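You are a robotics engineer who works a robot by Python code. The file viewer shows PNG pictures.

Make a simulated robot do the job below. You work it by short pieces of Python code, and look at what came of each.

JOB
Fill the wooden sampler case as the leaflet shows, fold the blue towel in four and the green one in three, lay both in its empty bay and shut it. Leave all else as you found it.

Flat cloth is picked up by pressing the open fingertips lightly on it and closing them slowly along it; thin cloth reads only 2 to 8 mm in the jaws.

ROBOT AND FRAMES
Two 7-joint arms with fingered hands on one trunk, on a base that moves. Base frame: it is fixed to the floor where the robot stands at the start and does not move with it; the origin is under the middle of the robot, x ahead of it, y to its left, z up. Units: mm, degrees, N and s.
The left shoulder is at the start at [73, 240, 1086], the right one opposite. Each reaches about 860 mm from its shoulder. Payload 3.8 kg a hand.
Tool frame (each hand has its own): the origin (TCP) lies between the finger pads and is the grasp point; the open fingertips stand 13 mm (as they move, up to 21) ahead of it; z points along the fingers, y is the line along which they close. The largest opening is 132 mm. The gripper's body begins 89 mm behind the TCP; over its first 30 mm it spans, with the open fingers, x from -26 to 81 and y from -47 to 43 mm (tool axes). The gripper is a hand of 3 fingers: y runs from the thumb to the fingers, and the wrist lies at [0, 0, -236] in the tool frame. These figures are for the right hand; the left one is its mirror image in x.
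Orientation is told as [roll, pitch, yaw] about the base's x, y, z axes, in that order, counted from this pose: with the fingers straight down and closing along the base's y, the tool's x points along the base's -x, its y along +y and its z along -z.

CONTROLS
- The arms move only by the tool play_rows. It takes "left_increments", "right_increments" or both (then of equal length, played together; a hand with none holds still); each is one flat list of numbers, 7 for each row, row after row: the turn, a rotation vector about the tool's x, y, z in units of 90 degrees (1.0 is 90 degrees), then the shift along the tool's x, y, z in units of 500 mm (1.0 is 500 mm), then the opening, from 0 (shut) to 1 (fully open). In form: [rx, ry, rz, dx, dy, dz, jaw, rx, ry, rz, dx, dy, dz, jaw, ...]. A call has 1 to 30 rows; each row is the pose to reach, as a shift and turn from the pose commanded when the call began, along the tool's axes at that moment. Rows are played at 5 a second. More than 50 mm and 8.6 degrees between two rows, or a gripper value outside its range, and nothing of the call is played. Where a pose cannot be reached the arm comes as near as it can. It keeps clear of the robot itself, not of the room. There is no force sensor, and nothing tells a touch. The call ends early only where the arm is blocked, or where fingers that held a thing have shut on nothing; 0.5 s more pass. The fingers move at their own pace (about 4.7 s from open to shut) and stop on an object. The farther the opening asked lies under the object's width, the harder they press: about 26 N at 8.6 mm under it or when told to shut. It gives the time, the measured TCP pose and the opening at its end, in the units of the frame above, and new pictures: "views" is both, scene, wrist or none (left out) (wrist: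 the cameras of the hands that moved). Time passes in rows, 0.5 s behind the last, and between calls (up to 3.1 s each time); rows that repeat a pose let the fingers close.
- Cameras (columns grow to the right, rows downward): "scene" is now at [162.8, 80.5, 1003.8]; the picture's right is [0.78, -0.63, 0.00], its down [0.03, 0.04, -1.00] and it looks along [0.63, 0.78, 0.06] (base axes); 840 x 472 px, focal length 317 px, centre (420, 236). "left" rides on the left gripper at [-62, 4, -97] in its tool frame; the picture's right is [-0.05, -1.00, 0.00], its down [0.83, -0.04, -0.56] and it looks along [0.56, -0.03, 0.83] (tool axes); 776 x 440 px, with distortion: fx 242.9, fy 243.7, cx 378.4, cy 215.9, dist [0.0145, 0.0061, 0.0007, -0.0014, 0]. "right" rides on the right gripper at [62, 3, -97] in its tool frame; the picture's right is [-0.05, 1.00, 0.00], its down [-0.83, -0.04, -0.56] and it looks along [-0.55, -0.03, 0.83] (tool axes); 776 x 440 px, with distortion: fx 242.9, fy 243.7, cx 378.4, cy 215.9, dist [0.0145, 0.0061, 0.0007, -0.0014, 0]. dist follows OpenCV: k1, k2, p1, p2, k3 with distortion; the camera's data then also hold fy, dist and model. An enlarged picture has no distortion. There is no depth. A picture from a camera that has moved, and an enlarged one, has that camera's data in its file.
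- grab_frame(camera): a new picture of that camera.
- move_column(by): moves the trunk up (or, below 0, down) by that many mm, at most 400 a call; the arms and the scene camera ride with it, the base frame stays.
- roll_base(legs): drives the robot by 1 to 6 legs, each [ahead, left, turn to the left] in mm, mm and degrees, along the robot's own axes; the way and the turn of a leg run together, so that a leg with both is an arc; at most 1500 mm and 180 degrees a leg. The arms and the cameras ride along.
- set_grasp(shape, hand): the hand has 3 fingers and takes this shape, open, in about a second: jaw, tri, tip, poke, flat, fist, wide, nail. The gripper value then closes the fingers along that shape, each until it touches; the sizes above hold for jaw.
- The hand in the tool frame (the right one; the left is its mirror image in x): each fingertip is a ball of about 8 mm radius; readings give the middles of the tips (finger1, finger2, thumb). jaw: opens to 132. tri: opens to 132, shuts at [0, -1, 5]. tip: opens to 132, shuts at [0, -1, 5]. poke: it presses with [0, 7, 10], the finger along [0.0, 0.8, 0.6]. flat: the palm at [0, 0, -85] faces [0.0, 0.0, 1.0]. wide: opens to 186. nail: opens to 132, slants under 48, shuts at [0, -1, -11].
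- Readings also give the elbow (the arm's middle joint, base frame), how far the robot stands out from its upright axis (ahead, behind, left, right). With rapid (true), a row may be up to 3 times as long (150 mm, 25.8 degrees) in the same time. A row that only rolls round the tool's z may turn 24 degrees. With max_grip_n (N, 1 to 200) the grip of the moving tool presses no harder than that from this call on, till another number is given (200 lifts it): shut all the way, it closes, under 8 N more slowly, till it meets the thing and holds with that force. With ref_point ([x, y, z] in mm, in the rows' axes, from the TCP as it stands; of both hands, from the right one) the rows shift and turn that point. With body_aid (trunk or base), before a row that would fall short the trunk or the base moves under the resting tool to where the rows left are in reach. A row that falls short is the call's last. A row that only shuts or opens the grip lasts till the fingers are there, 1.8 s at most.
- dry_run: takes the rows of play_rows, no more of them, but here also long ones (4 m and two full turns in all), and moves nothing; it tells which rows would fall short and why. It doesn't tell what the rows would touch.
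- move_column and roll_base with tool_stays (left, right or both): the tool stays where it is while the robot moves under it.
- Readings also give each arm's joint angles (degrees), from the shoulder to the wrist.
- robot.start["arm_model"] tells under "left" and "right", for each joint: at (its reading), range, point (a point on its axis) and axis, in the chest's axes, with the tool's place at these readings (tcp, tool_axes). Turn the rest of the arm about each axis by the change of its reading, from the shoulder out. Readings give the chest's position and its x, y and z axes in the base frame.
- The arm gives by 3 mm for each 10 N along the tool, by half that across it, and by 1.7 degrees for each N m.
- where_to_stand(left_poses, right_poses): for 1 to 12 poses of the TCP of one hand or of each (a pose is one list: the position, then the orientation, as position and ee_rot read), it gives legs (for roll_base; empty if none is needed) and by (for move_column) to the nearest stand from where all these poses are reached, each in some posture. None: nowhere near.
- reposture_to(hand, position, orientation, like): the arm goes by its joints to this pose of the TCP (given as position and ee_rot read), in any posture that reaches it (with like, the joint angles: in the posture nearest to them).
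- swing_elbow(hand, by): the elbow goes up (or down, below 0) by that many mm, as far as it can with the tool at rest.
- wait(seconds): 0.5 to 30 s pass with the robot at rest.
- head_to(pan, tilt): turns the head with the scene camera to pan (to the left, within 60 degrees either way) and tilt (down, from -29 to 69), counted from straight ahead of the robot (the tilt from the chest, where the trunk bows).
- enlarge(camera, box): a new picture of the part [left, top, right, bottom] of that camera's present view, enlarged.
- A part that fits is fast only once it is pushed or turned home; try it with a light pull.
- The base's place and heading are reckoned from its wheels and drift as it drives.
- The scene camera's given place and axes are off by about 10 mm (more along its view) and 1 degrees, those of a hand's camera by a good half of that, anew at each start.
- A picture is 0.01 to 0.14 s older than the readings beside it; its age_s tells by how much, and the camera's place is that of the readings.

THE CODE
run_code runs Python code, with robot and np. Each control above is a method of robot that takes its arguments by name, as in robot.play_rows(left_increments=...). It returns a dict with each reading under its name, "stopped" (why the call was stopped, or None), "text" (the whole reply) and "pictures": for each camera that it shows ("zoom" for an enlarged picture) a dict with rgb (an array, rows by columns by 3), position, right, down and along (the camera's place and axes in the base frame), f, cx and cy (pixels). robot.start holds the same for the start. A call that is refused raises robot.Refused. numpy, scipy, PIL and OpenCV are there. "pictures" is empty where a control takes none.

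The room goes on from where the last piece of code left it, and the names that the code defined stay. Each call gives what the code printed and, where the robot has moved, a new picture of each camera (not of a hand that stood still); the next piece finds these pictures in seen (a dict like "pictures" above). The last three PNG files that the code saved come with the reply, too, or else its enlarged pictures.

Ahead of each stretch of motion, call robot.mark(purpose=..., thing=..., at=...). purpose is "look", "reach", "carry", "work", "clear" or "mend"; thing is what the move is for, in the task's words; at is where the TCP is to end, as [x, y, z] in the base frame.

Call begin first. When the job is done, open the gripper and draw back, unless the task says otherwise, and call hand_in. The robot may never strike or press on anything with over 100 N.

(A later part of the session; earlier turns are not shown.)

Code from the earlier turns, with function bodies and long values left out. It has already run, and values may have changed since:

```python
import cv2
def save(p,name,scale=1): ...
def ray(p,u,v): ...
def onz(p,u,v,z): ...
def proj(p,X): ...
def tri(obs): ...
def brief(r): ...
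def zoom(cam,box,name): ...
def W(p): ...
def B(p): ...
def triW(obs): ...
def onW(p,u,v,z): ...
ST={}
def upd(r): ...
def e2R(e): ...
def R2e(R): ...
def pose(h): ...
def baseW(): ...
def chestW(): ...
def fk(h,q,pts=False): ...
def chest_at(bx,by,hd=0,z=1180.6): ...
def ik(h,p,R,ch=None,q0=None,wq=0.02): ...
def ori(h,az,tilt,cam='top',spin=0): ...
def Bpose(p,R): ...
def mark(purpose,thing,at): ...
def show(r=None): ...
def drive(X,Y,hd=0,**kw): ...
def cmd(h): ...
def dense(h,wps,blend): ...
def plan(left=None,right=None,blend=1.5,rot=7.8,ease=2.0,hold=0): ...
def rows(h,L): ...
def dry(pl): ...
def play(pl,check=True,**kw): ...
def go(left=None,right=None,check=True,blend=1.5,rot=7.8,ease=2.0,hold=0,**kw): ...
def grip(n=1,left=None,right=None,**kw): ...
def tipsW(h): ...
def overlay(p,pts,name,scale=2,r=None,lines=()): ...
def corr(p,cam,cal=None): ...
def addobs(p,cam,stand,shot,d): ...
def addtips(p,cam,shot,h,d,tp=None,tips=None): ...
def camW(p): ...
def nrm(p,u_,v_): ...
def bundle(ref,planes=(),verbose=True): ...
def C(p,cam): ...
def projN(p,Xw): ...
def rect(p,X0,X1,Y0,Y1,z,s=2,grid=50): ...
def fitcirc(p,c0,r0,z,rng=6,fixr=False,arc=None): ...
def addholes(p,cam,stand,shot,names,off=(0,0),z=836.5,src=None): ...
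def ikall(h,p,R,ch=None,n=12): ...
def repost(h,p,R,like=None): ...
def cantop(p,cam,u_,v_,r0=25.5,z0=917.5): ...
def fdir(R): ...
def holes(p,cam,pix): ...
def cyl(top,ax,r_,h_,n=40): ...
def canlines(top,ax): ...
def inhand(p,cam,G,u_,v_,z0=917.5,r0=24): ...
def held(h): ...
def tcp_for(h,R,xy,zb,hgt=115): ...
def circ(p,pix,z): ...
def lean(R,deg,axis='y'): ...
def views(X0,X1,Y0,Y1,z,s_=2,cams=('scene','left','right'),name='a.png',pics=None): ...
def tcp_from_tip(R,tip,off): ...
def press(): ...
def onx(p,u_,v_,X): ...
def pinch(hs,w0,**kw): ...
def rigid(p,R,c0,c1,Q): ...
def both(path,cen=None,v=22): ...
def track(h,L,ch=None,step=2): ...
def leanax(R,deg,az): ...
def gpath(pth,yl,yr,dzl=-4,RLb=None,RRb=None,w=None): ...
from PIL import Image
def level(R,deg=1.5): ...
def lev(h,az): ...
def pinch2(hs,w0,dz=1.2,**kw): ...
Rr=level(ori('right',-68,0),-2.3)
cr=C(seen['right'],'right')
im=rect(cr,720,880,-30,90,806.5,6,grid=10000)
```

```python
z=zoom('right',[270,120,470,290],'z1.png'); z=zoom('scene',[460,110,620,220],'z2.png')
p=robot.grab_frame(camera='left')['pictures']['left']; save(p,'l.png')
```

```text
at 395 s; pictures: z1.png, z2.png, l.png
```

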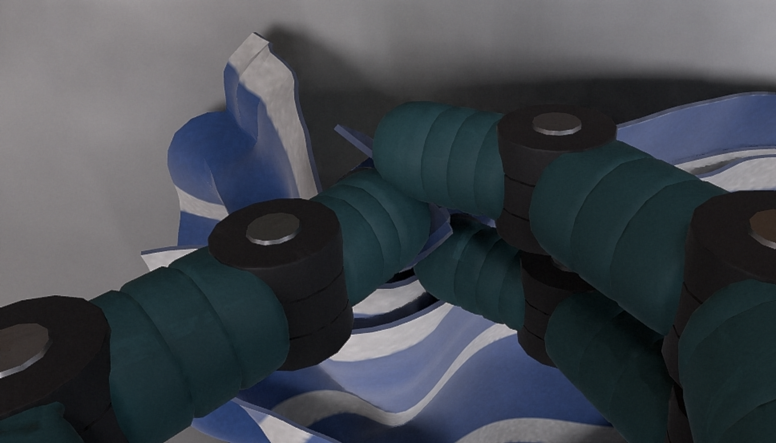

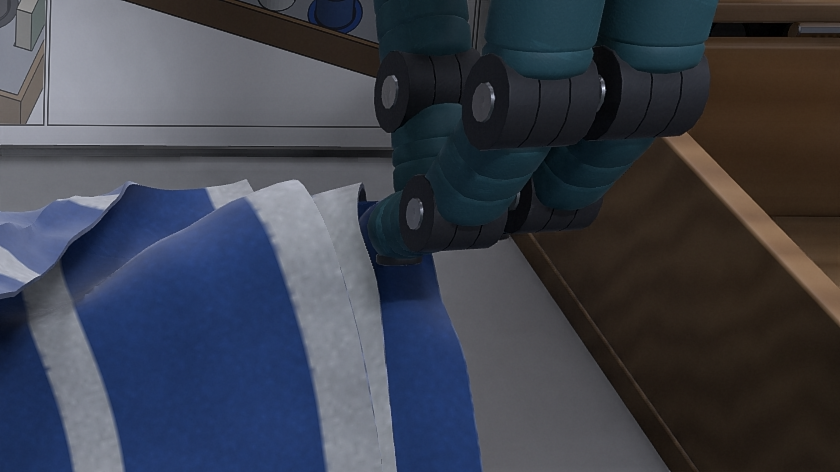

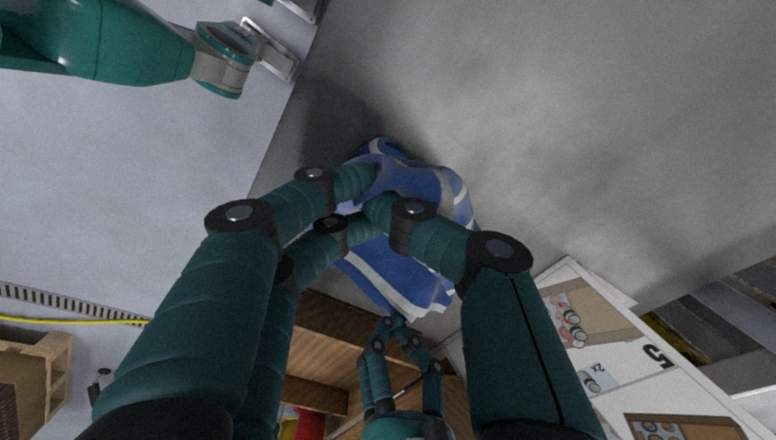

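```python
mark('mend','blue towel',[740,400,1200])
L=[([660,200,1010],ori('left',130,0),0,30),([710,310,1110],ori('left',150,0),0,30),([735,390,1200],ori('left',160,0),0,30)]
Rr_=[([770,0,980],ori('right',-115,0),0,30),([750,20,1105],ori('right',-150,0),0,30),([735,25,1203],ori('right',-170,0),0,30)]
r=go(left=L,right=Rr_)
```

```text
16 rows: every row is in reach
left [ 735.2  390.5 1199.9] z [-0.0, -0.0, -1.0] y [-0.35, -0.94, 0.0] w 1.3 q [114, 76, -76, 89, -66, 107, 113] elb [ 511.4  562.  1336. ]
right [ 735.1   25.7 1203.3] z [-0.0, 0.0, -1.0] y [-0.17, 0.99, 0.0] w 3.6 q [119, 47, -73, 80, 115, -105, -38] elb [ 579.1 -213.8 1353.1]
base [283.6 105.6  -0.9] chest [ 268.   109.6 1181.2] t 399.1
at 399 s; pictures: scene, right, left
```

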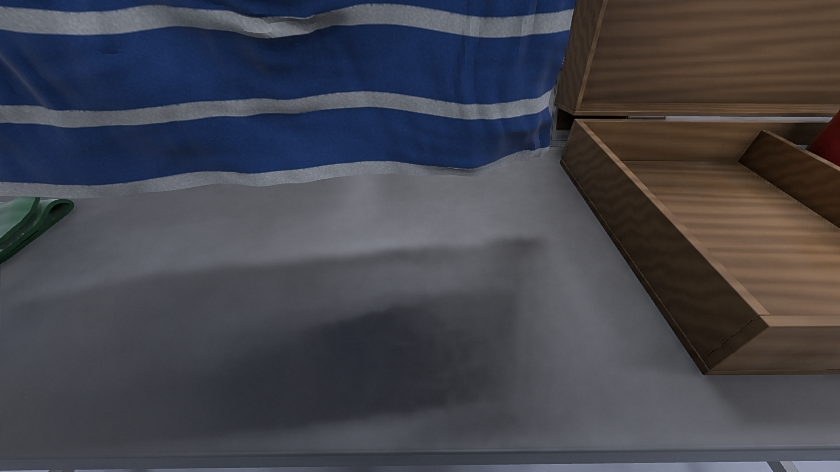

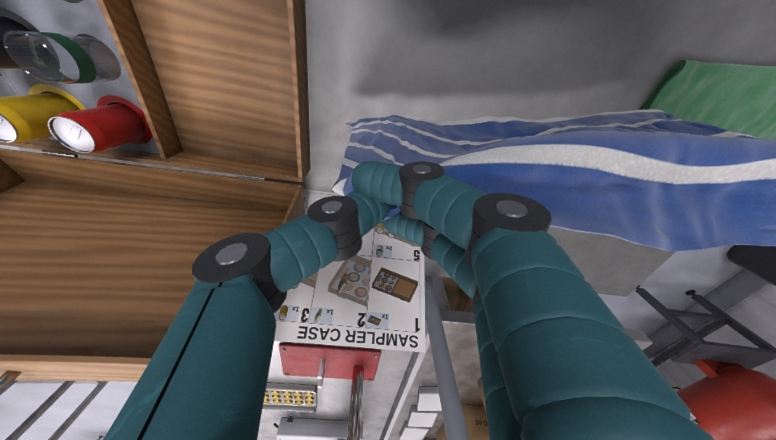

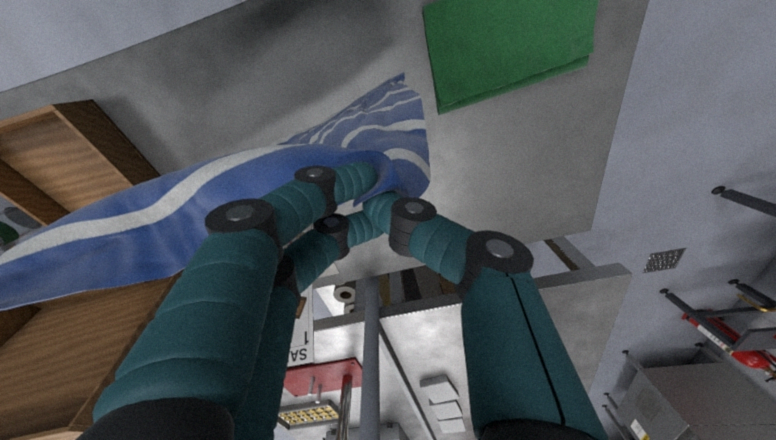

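```python
mark('look','blue towel',[735,390,1200])
r=upd(robot.head_to(pan=12,tilt=14))
```

```text
at 401 s; pictures: scene
```

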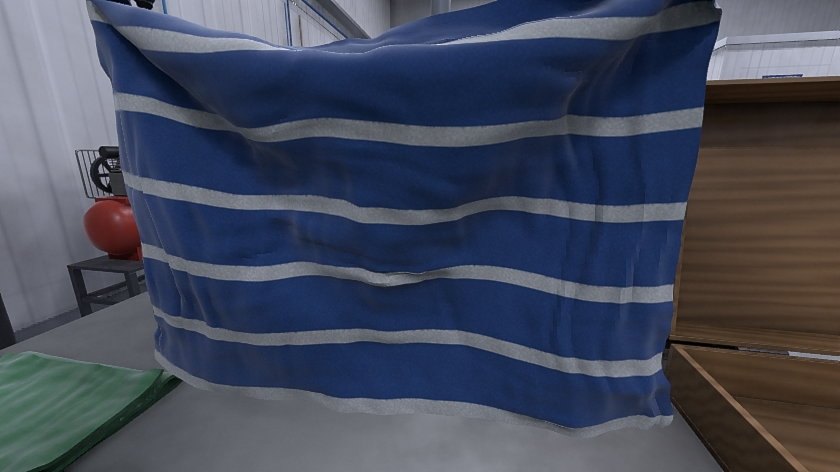

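```python
RLh=ori('left',165,0); RRh=ori('right',-175,0)
pth=[(830,1205,0,30),(905,1198,0,25),(900,1165,0,18),(750,1018,0,24),(625,885,0,22),(592,848,0,16)]
wp=gpath(pth,412,18,dzl=-4,RLb=RLh,RRb=RRh)
pl=plan(**wp); print(len(pl['left'])); dry({h:L[:30] for h,L in pl.items()})
for X,z in [(905,1198),(592,848)]:
    print(X,z, [ik(h,np.array([X,y,z]),R) if False else None for h,y,R in (('left',412,RLh),('right',18,RRh))])
```

```text
31
30 rows: right hand would fall short: row 6, 7, 8, 9, 10 (row 6: the arm is stretched; short by 4.0 mm and 0.0 degrees; another posture of the arm reaches the last pose; with body_aid the robot looks for a place from which the rows are in reach)
905 1198 [None, None]
592 848 [None, None]
at 403 s; pictures: scene
```

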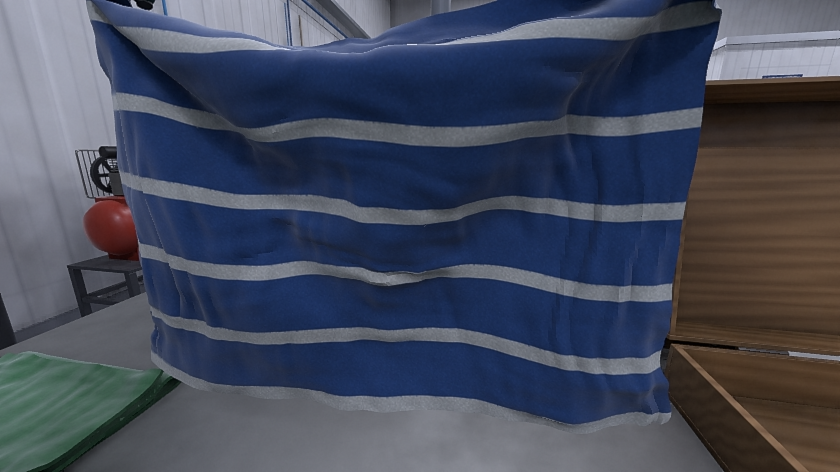

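```python
pth=[(830,1205,10,30),(905,1198,18,25),(900,1165,18,18),(750,1018,12,24),(625,885,6,22),(594,850,6,16)]
wp=gpath(pth,412,18,dzl=-4,RLb=RLh,RRb=RRh)
pl=plan(**wp)
if dry(pl):
    mark('mend','blue towel',[594,412,846])
    upd(robot.head_to(pan=12,tilt=42))
    r=play(pl,False); show(r)
```

```text
31 rows: every row is in reach
left [595.7 411.1 845.8] z [0.11, -0.0, -0.99] y [-0.26, -0.97, -0.03] w 1.0 q [74, 90, -92, 136, -113, 60, 146] elb [ 443.7  641.6 1225. ]
right [595.1  20.2 850.1] z [0.11, 0.01, -0.99] y [-0.09, 1.0, -0.0] w 3.3 q [90, 46, -94, 129, 69, -72, 10] elb [ 603.3 -259.4 1187. ]
base [283.7 105.6  -0.9] chest [ 268.7  109.8 1180.8] t 411.0
at 411 s; pictures: scene, right, left
```

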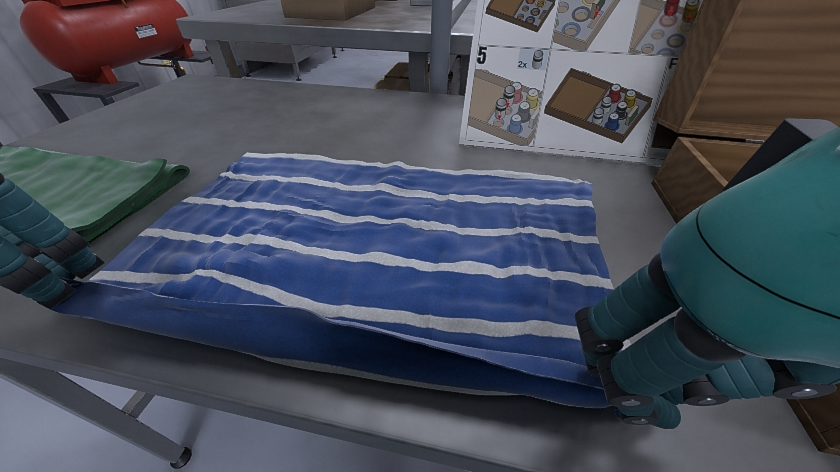

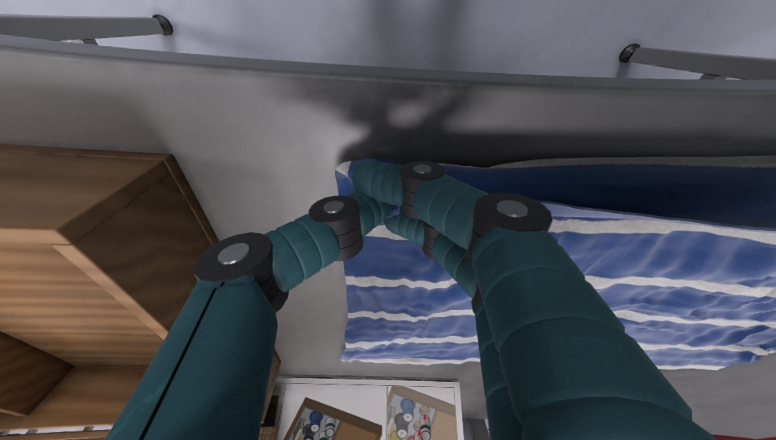

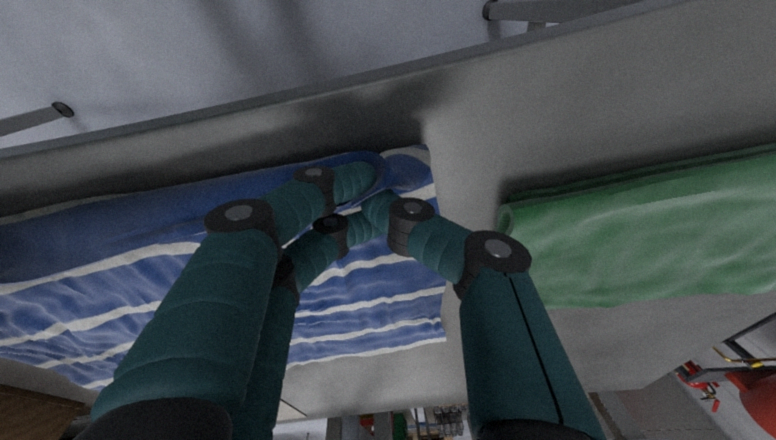

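```python
pth=[(570,842,-10,14),(552,830,-22,12)]
wp=gpath(pth,414,16,dzl=-4,RLb=RLh,RRb=RRh)
mark('mend','blue towel',[552,414,826])
r=go(**wp)
```

```text
6 rows: every row is in reach
left [553.4 412.9 825.2] z [-0.37, -0.0, -0.93] y [-0.24, -0.97, 0.1] w 1.0 q [76, 80, -95, 120, -82, 71, 127] elb [ 490.7  618.2 1203.1]
right [553.1  17.8 830.3] z [-0.37, 0.0, -0.93] y [-0.09, 1.0, 0.04] w 1.0 q [84, 45, -92, 114, 99, -73, -15] elb [ 600.1 -260.  1155.2]
base [283.6 105.6  -0.9] chest [ 268.8  109.7 1180.5] t 412.7
at 413 s; pictures: scene, right, left
```

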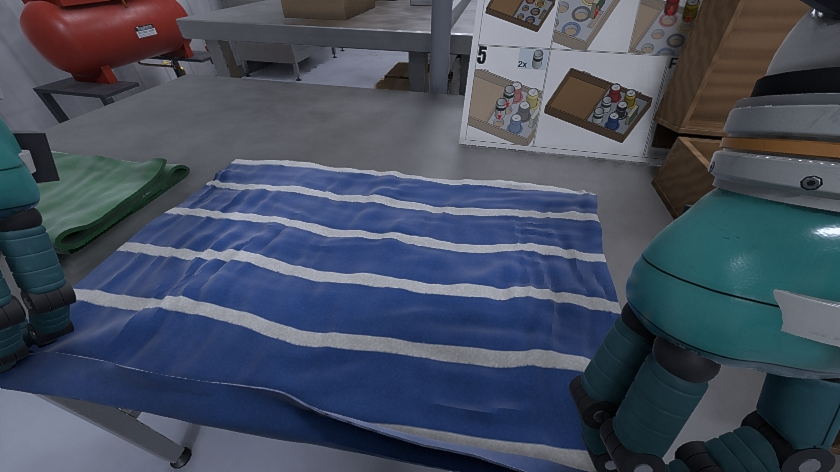

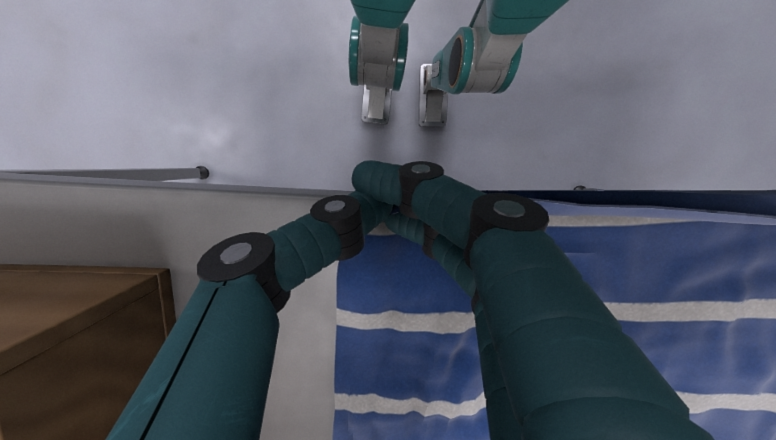

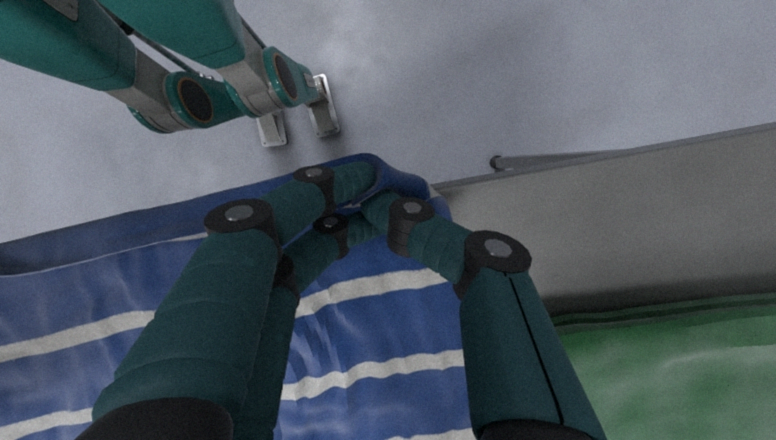

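```python
pth=[(535,826,-28,10),(524,814,-32,8)]
wp=gpath(pth,415,15,dzl=-4,RLb=RLh,RRb=RRh)
r=go(**wp)
if r is not None:
    mark('clear','blue towel',[540,425,870])
    grip(2,left=30,right=30)
    r=go(**gpath([(520,835,-30,12),(545,885,-18,22)],420,10,dzl=-4,RLb=RLh,RRb=RRh,w=36))
```

```text
6 rows: every row is in reach
left [524.9 413.9 809. ] z [-0.52, -0.0, -0.85] y [-0.22, -0.97, 0.14] w 1.0 q [73, 76, -97, 115, -77, 75, 123] elb [ 502.4  610.4 1183.2]
right [524.4  17.4 813.4] z [-0.53, 0.01, -0.85] y [-0.07, 1.0, 0.05] w 1.0 q [80, 42, -92, 108, 105, -75, -20] elb [ 597.9 -256.4 1128. ]
base [283.6 105.6  -0.9] chest [ 268.8  109.7 1180.5] t 414.3
{'left': (30.4, [[-11.4, 23.4, 5.2], [12.0, 22.8, 5.1], [-0.1, -23.5, 3.9]]), 'right': (31.0, [[11.4, 23.6, 4.9], [-12.3, 22.5, 5.3], [-0.3, -23.6, 3.5]])}
7 rows: every row is in reach
left [545.  420.3 880.5] z [-0.31, -0.0, -0.95] y [-0.24, -0.97, 0.08] w 35.6 q [80, 89, -91, 129, -81, 75, 129] elb [ 455.7  634.8 1236.1]
right [544.8   9.7 885.1] z [-0.31, -0.0, -0.95] y [-0.08, 1.0, 0.02] w 35.6 q [90, 50, -89, 123, 100, -74, -8] elb [ 596.5 -275.5 1195.1]
base [283.6 105.6  -0.9] chest [ 269.1  109.6 1180.2] t 417.3
at 417 s; pictures: scene, right, left
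```

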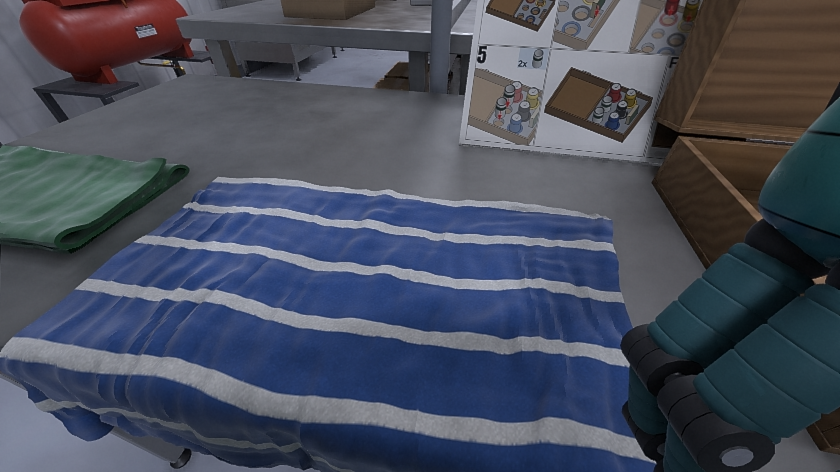

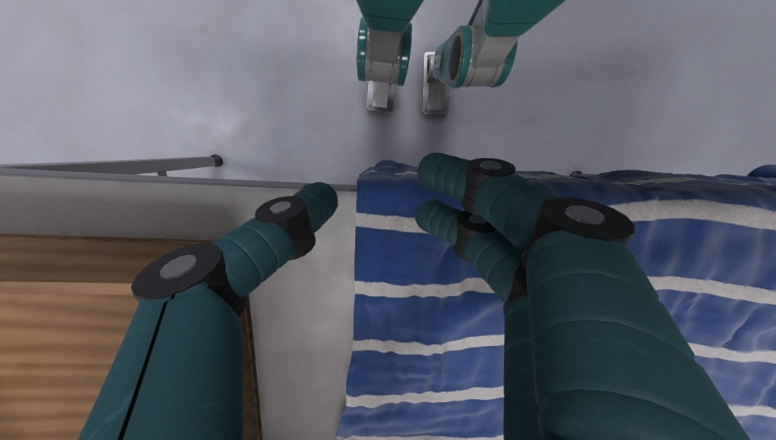

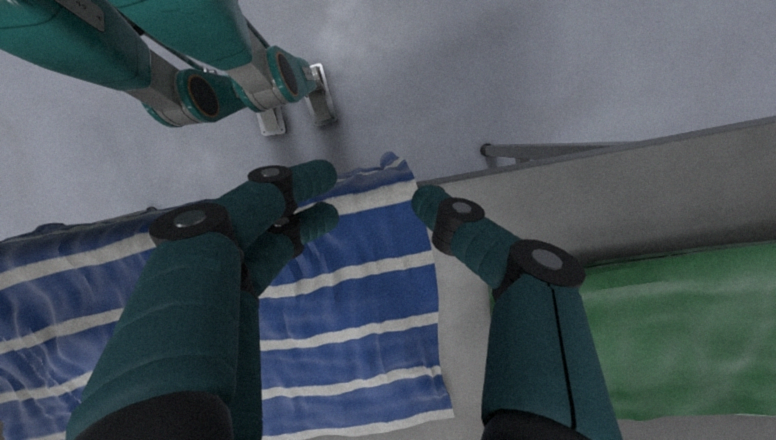

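```python
cs=C(seen['scene'],'scene')
Image.fromarray(rect(cs,520,860,-80,520,803,2)).save('r.png')
a=rect(C(seen['left'],'left'),520,860,280,520,801,2.4); b=rect(C(seen['right'],'right'),520,860,-80,160,806,2.4)
Image.fromarray(np.hstack([a,b])).save('r2.png')
```

```text
at 417 s; pictures: r.png, r2.png
```

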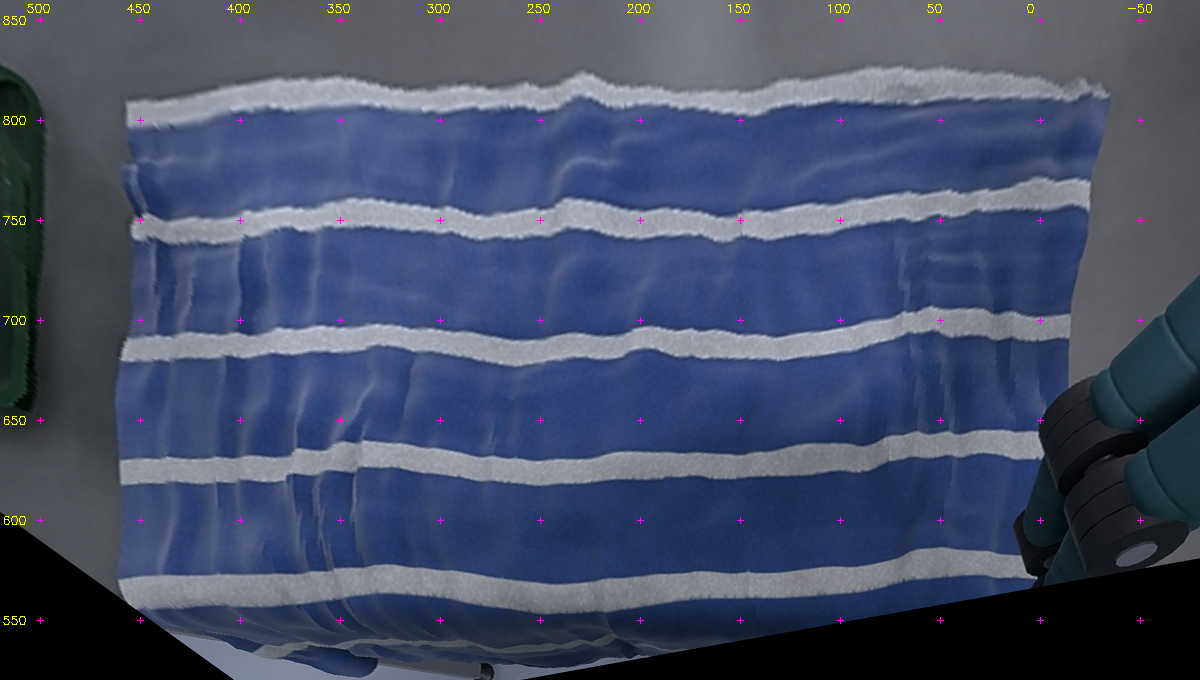

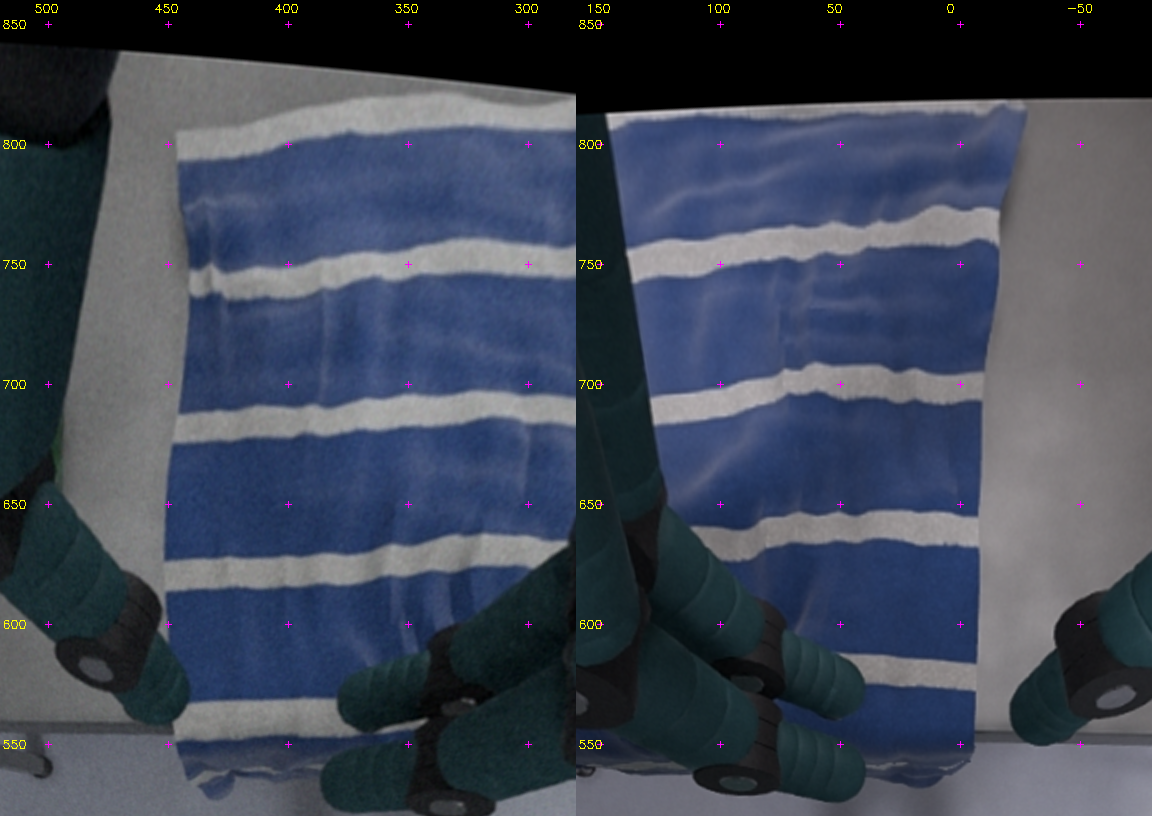

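```python
RLm=lev('left',90); RRm=lev('right',-90)
mark('reach','blue towel',[627,420,812])
r=go(left=[([590,420,880],lean(ori('left',125,0),6),40,25),([627,420,834],RLm,40,18)],
     right=[([600,18,885],lean(ori('right',-130,0),6),40,25),([646,22,838],RRm,40,18)])
```

```text
14 rows: every row is in reach
left [626.9 420.  833.9] z [-0.02, 0.0, -1.0] y [-1.0, 0.0, 0.02] w 38.9 q [77, 84, -94, 123, -99, 62, 58] elb [ 475.2  625.9 1219. ]
right [645.3  22.4 838. ] z [-0.03, -0.01, -1.0] y [-1.0, -0.0, 0.03] w 38.9 q [88, 44, -92, 112, 83, -71, -94] elb [ 605.  -251.7 1180. ]
base [283.6 105.6  -0.9] chest [ 268.   109.7 1180.9] t 420.7
at 421 s; pictures: scene, right, left
```

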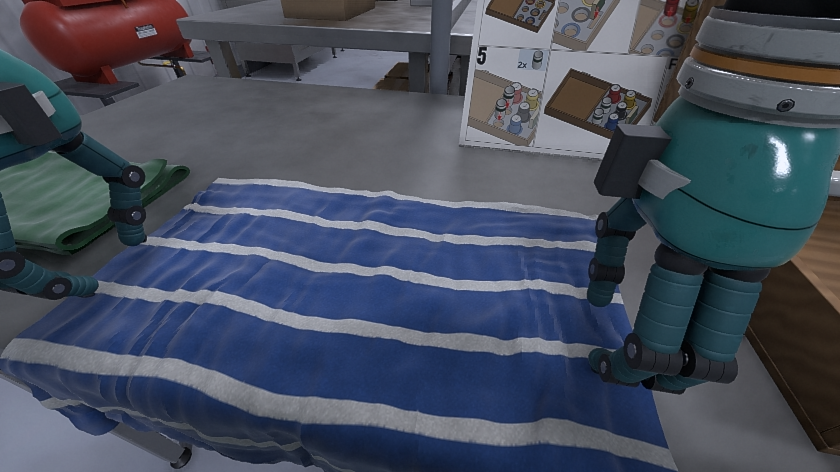

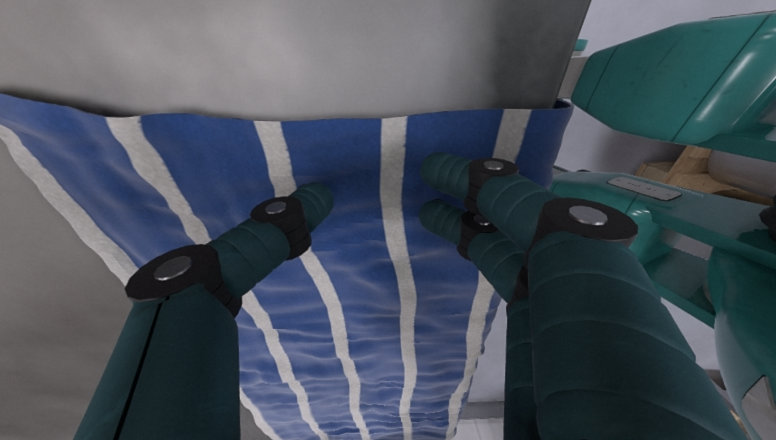

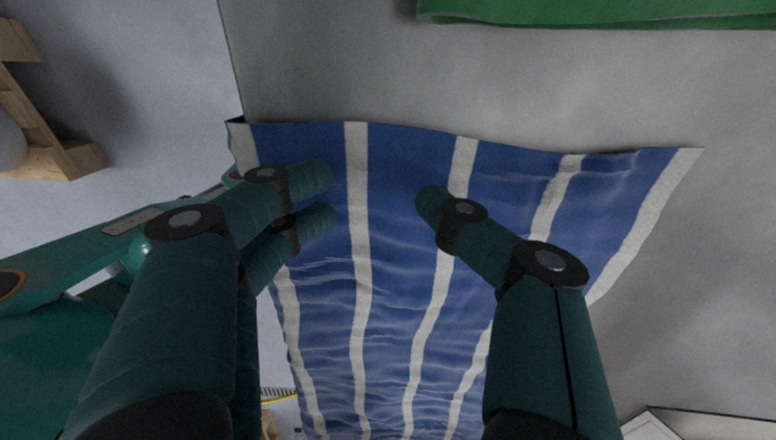

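```python
def tipview(h,X0,X1,Y0,Y1,z,s=4):
    im=rect(C(seen[h],h),X0,X1,Y0,Y1,z,s,grid=20)
    for t in tipsW(h)+[pose(h)[0]]:
        cv2.circle(im,(int((Y1-t[1])*s),int((X1-t[0])*s)),int(8*s),(255,0,0),1); cv2.circle(im,(int((Y1-t[1])*s),int((X1-t[0])*s)),2,(255,0,0),-1)
    return im
Image.fromarray(np.hstack([tipview('left',560,720,340,480,801),tipview('right',560,720,-40,100,806.5)])).save('r.png')
```

```text
at 421 s; pictures: r.png
```

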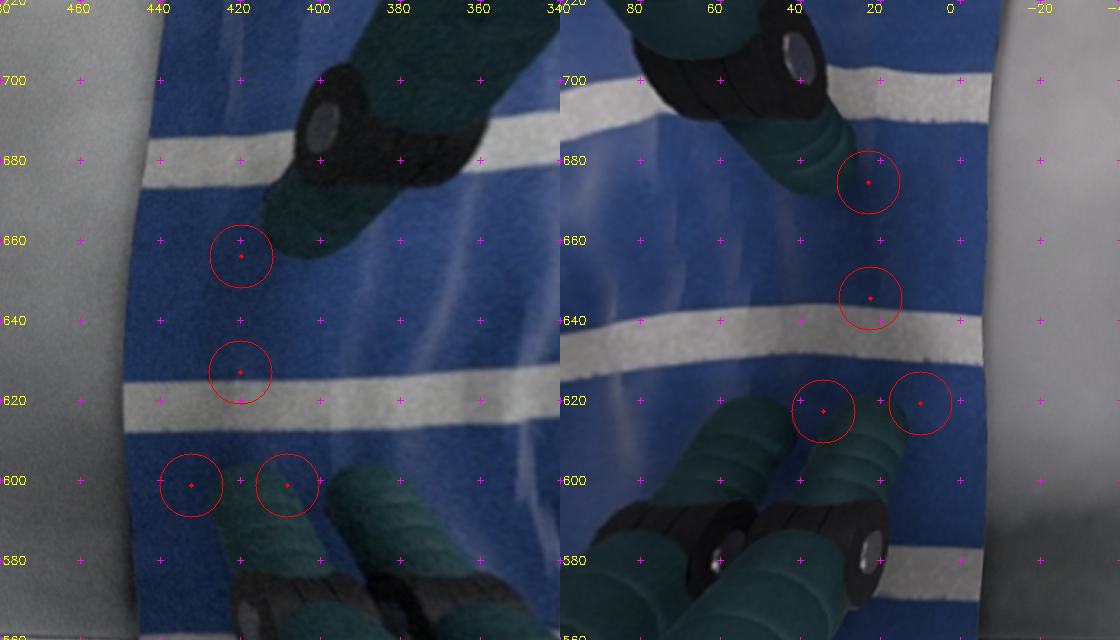

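```python
r=go(left=[([625,420,822],RLm,40,8),([625,420,810.5],RLm,40,4)],right=[([643,22,827],RRm,40,8),([643,22,815.5],RRm,40,4)],hold=1); print(press()); print(tipsW('left'),tipsW('right'))
```

```text
8 rows: every row is in reach
left [625.4 419.9 813.4] z [-0.02, -0.0, -1.0] y [-1.0, 0.0, 0.02] w 39.6 q [75, 82, -94, 122, -102, 60, 60] elb [ 480.1  624.9 1207.1]
right [642.9  22.2 818. ] z [-0.02, -0.0, -1.0] y [-1.0, 0.0, 0.02] w 40.3 q [86, 43, -93, 111, 80, -69, -93] elb [ 605.3 -250.9 1165.8]
base [283.6 105.6  -0.9] chest [ 267.2  109.3 1181.1] t 422.8
{'left': [0.4, -0.1, 2.9], 'right': [-0.1, 0.2, 2.5]}
[array([597.1, 431.9, 809. ]), array([597.1, 407.9, 809.2]), array([653.5, 419.6, 809.2])] [array([616.6,   9.7, 813.1]), array([614.9,  34. , 813.6]), array([672.1,  22.4, 813.6])]
at 423 s; pictures: scene, right, left
```

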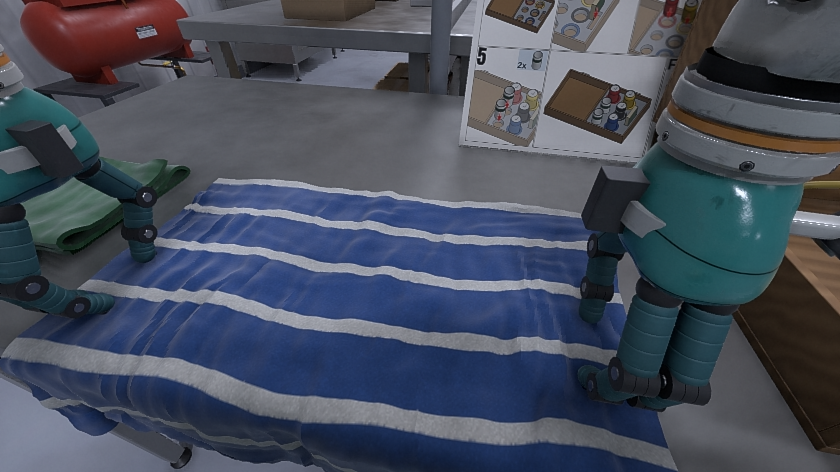

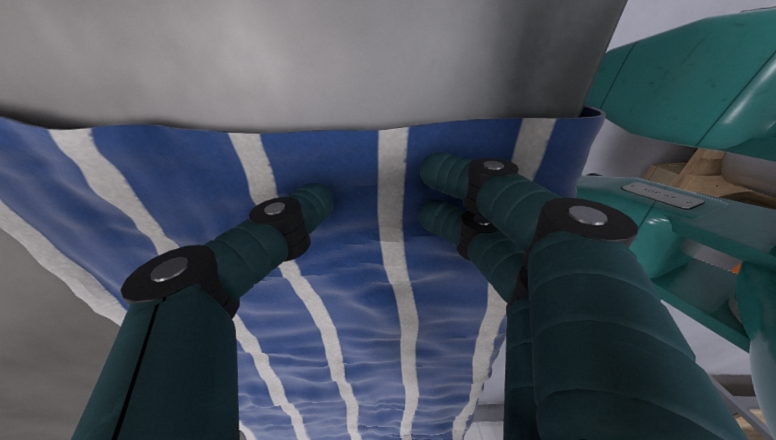

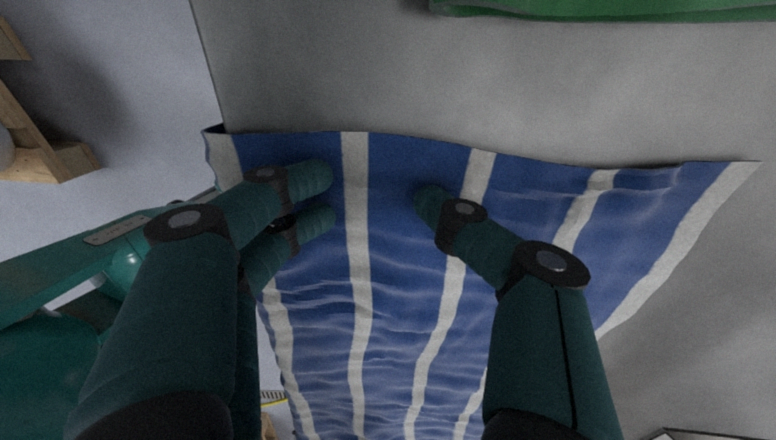

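```python
mark('work','blue towel',[720,422,1020])
pinch2(['left','right'],40,dz=0.5)
if min(ST['left_gripper_width'],ST['right_gripper_width'])>1:
    r=go(left=[([630,420,840],RLm,0,10),([670,422,940],RLm,0,25),([720,423,1020],RLm,0,25)],right=[([645,22,844],RRm,0,10),([672,20,944],RRm,0,25),([720,19,1024],RRm,0,25)])
```

```text
left [625.8 419.5 812.6] z [-0.02, -0.0, -1.0] y [-1.0, 0.0, 0.02] w 0.0 q [75, 82, -94, 122, -102, 60, 59] elb [ 480.1  624.9 1207.1]
right [642.4  21.8 816.2] z [-0.03, -0.0, -1.0] y [-1.0, 0.0, 0.03] w 6.9 q [86, 43, -93, 111, 80, -69, -94] elb [ 605.2 -250.9 1165. ]
base [283.6 105.6  -0.9] chest [ 267.7  109.3 1181. ] t 427.9
{'left': [0.8, -0.5, 2.6], 'right': [-0.6, -0.2, 1.2]} {'left': [[-11.9, 2.7, 4.7], [12.0, 2.8, 3.7], [0.3, -6.9, 2.6]], 'right': [[12.1, 6.5, 2.6], [-11.4, 8.5, 2.4], [0.4, -5.5, 1.1]]}
at 428 s; pictures: scene, right, left
```

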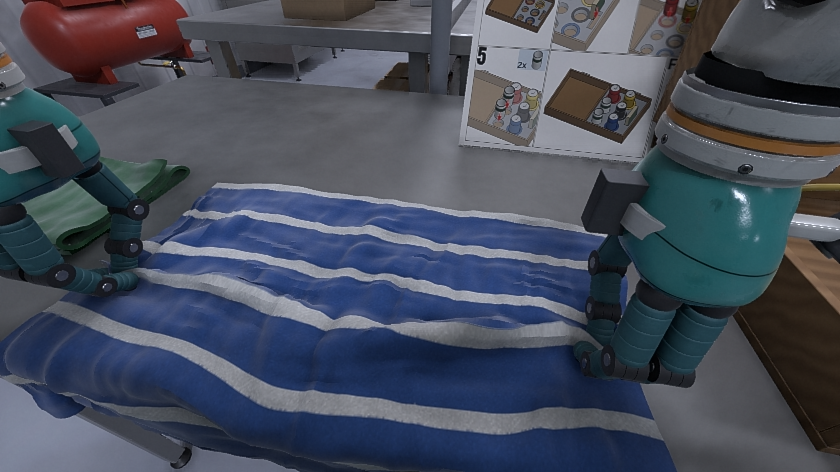

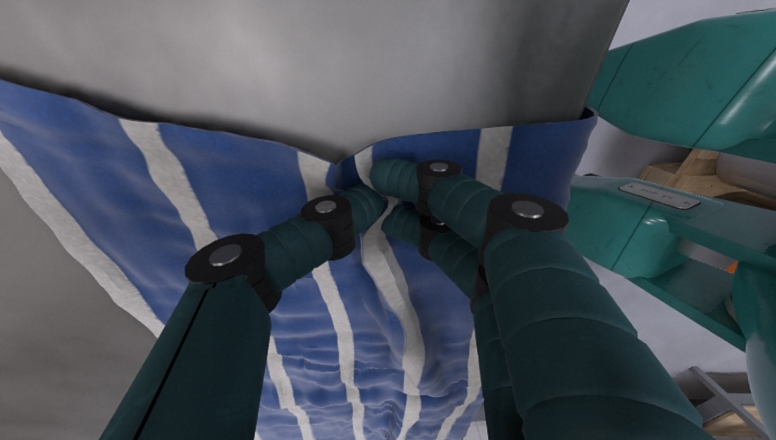

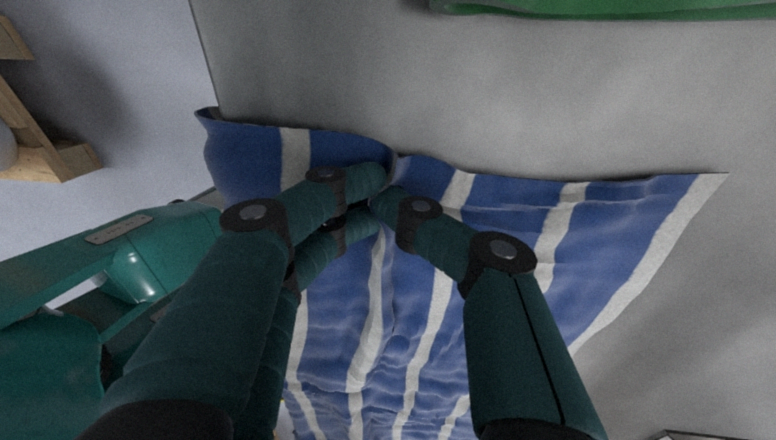

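```python
r=go(left=[([630,420,845],RLm,0,9)],right=[([645,22,849],RRm,0,9)])
print(ST['left_fingertips'],ST['right_fingertips'])
z=zoom('left',[280,110,480,260],'z1.png')
```

```text
6 rows: every row is in reach
left [629.9 419.9 844.3] z [-0.02, 0.0, -1.0] y [-1.0, 0.0, 0.02] w 0.0 q [78, 84, -92, 123, -97, 63, 58] elb [ 473.6  627.5 1222.1]
right [644.6  22.1 849.1] z [-0.03, -0.0, -1.0] y [-1.0, 0.0, 0.03] w 5.6 q [89, 45, -91, 113, 84, -72, -94] elb [ 604.2 -255.7 1185.1]
base [283.6 105.6  -0.9] chest [ 268.4  109.6 1180.9] t 430.5
[[-11.9, 2.7, 4.7], [12.0, 2.8, 3.7], [0.3, -6.9, 2.6]] [[11.8, 5.0, 2.3], [-12.6, 6.3, 3.0], [-0.3, -4.2, -0.8]]
at 431 s; pictures: scene, right, left, z1.png
```

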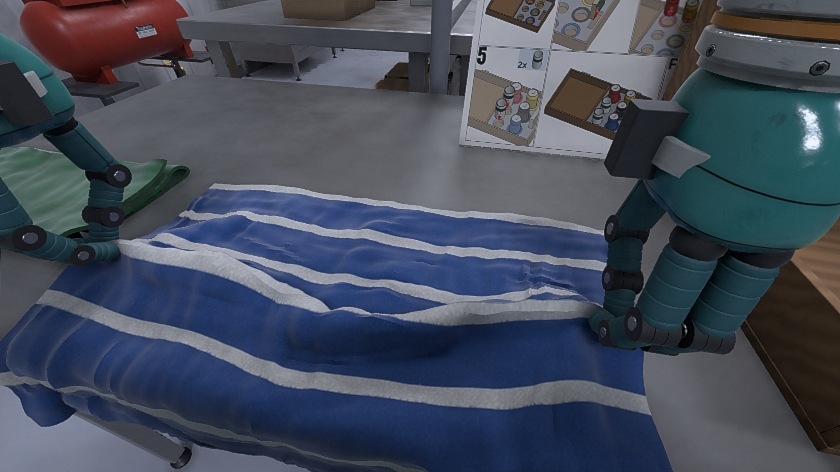

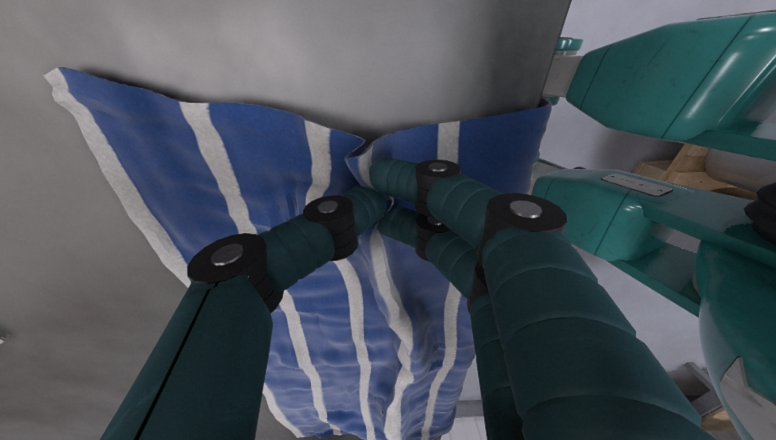

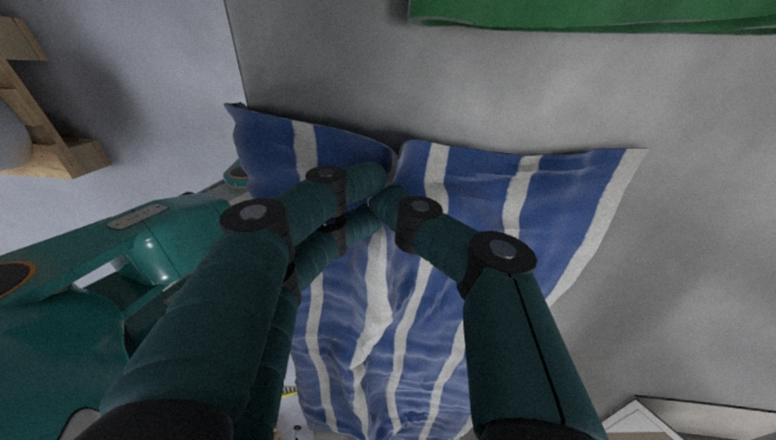

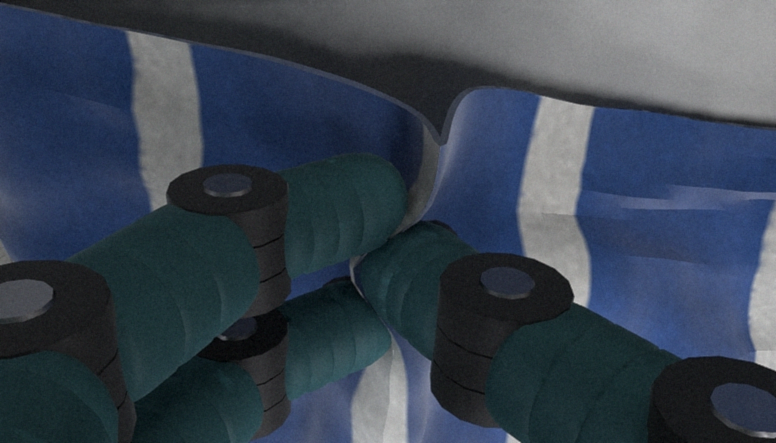

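```python
r=go(left=[([670,422,930],RLm,0,22),([760,424,1015],RLm,0,25),([805,424,1018],RLm,0,20)],right=[([675,19,934],RRm,0,22),([762,16,1019],RRm,0,25),([807,16,1022],RRm,0,20)])
```

```text
14 rows: every row is in reach
left [ 804.6  423.6 1016.9] z [-0.02, 0.01, -1.0] y [-1.0, -0.0, 0.02] w 0.0 q [96, 70, -83, 83, -77, 88, 33] elb [ 546.4  562.2 1262.8]
right [ 807.    16.4 1022.2] z [-0.03, -0.0, -1.0] y [-1.0, -0.0, 0.03] w 5.6 q [104, 41, -82, 75, 104, -89, -126] elb [ 614.6 -206.8 1261. ]
base [283.6 105.6  -0.9] chest [ 268.7  109.6 1180.6] t 433.8
at 434 s; pictures: scene, right, left
```

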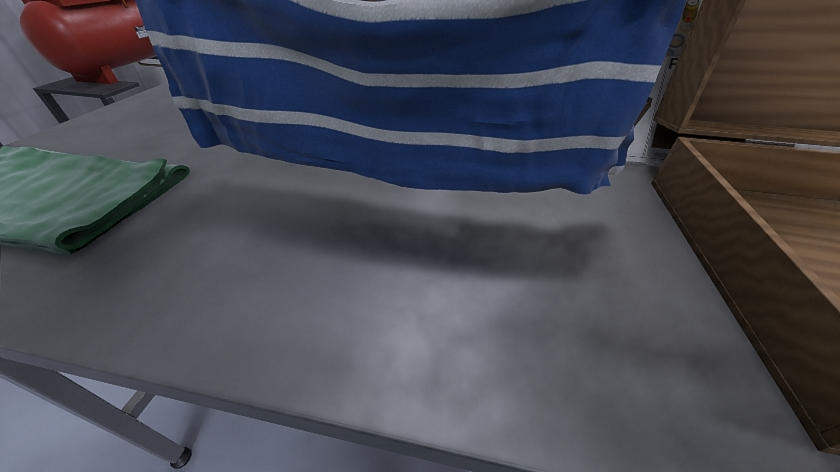

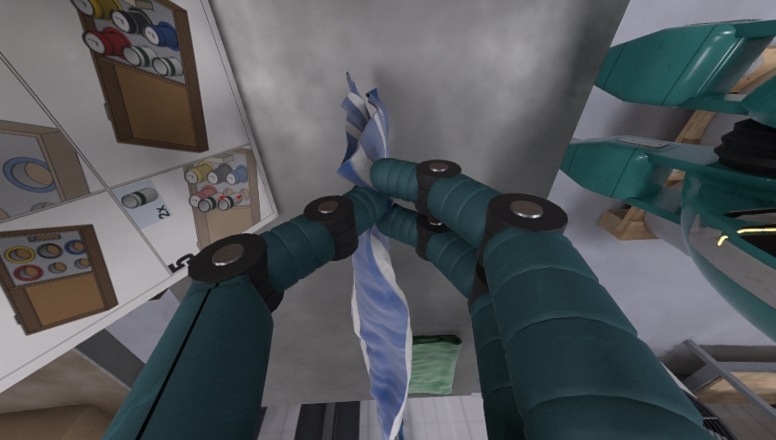

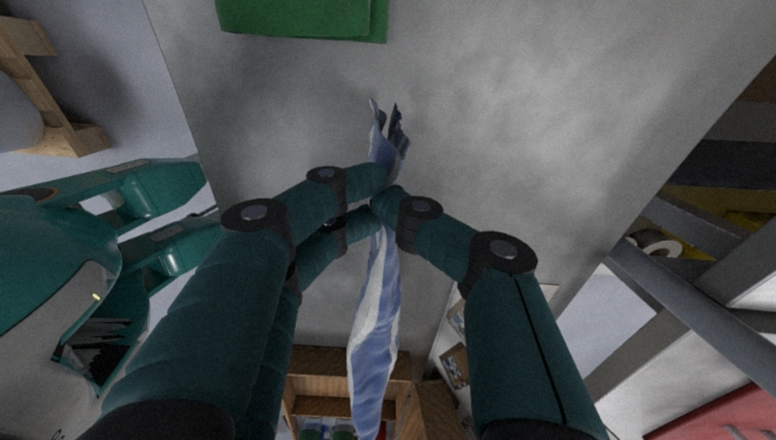

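```python
pth=[(850,1012,4,22),(845,988,6,14),(815,955,8,16),(750,893,14,18),(695,845,24,16),(668,828,28,10)]
wp=gpath(pth,424,16,dzl=-4)
mark('work','blue towel',[668,424,824])
r=go(**wp); print(press())
```

```text
22 rows: every row is in reach
left [667.4 423.9 823.3] z [0.47, 0.0, -0.88] y [-0.88, -0.0, -0.47] w 0.0 q [65, 87, -93, 134, -149, 53, 88] elb [ 443.4  644.  1199.1]
right [667.4  15.7 828.5] z [0.46, 0.0, -0.89] y [-0.89, -0.0, -0.46] w 4.0 q [85, 44, -100, 127, 40, -78, -67] elb [ 602.2 -255.4 1158. ]
base [283.6 105.6  -0.9] chest [ 268.1  109.6 1181.1] t 439.2
{'left': [-0.6, -0.1, -0.7], 'right': [-0.6, -0.3, 0.5]}
at 439 s; pictures: scene, right, left
```

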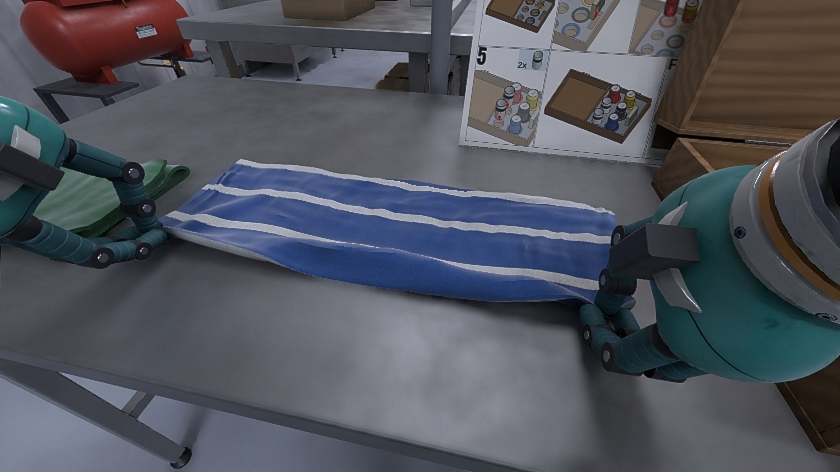

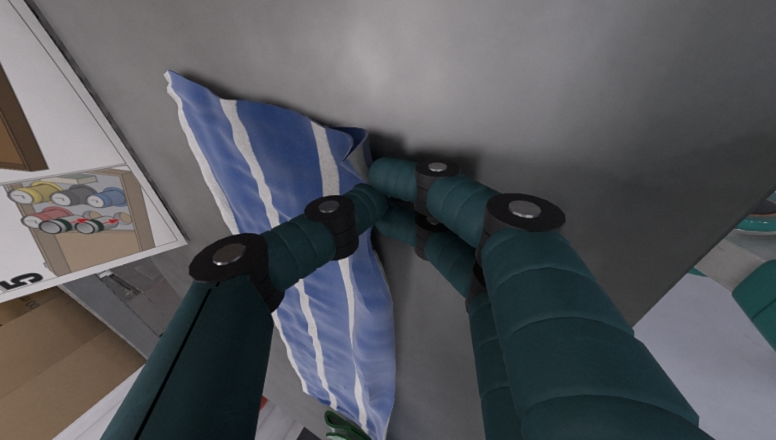

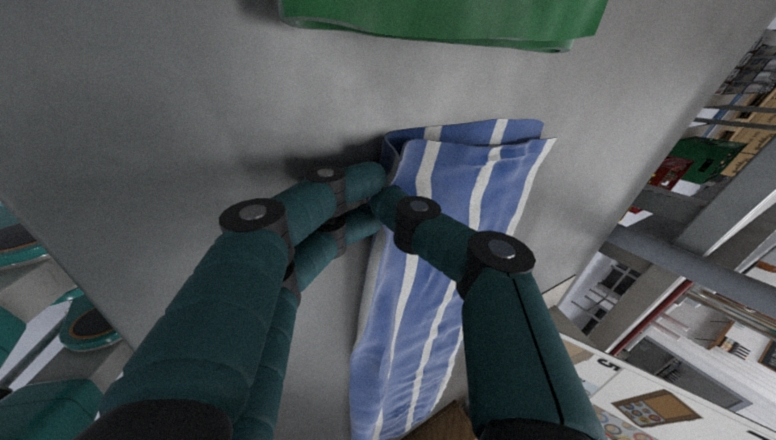

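```python
cs=C(seen['scene'],'scene')
Image.fromarray(rect(cs,600,900,-80,520,803,2)).save('r.png')
a=rect(C(seen['left'],'left'),600,900,280,520,803,2.4); b=rect(C(seen['right'],'right'),600,900,-80,160,808,2.4)
Image.fromarray(np.hstack([a,b])).save('r2.png')
```

```text
at 439 s; pictures: r.png, r2.png
```

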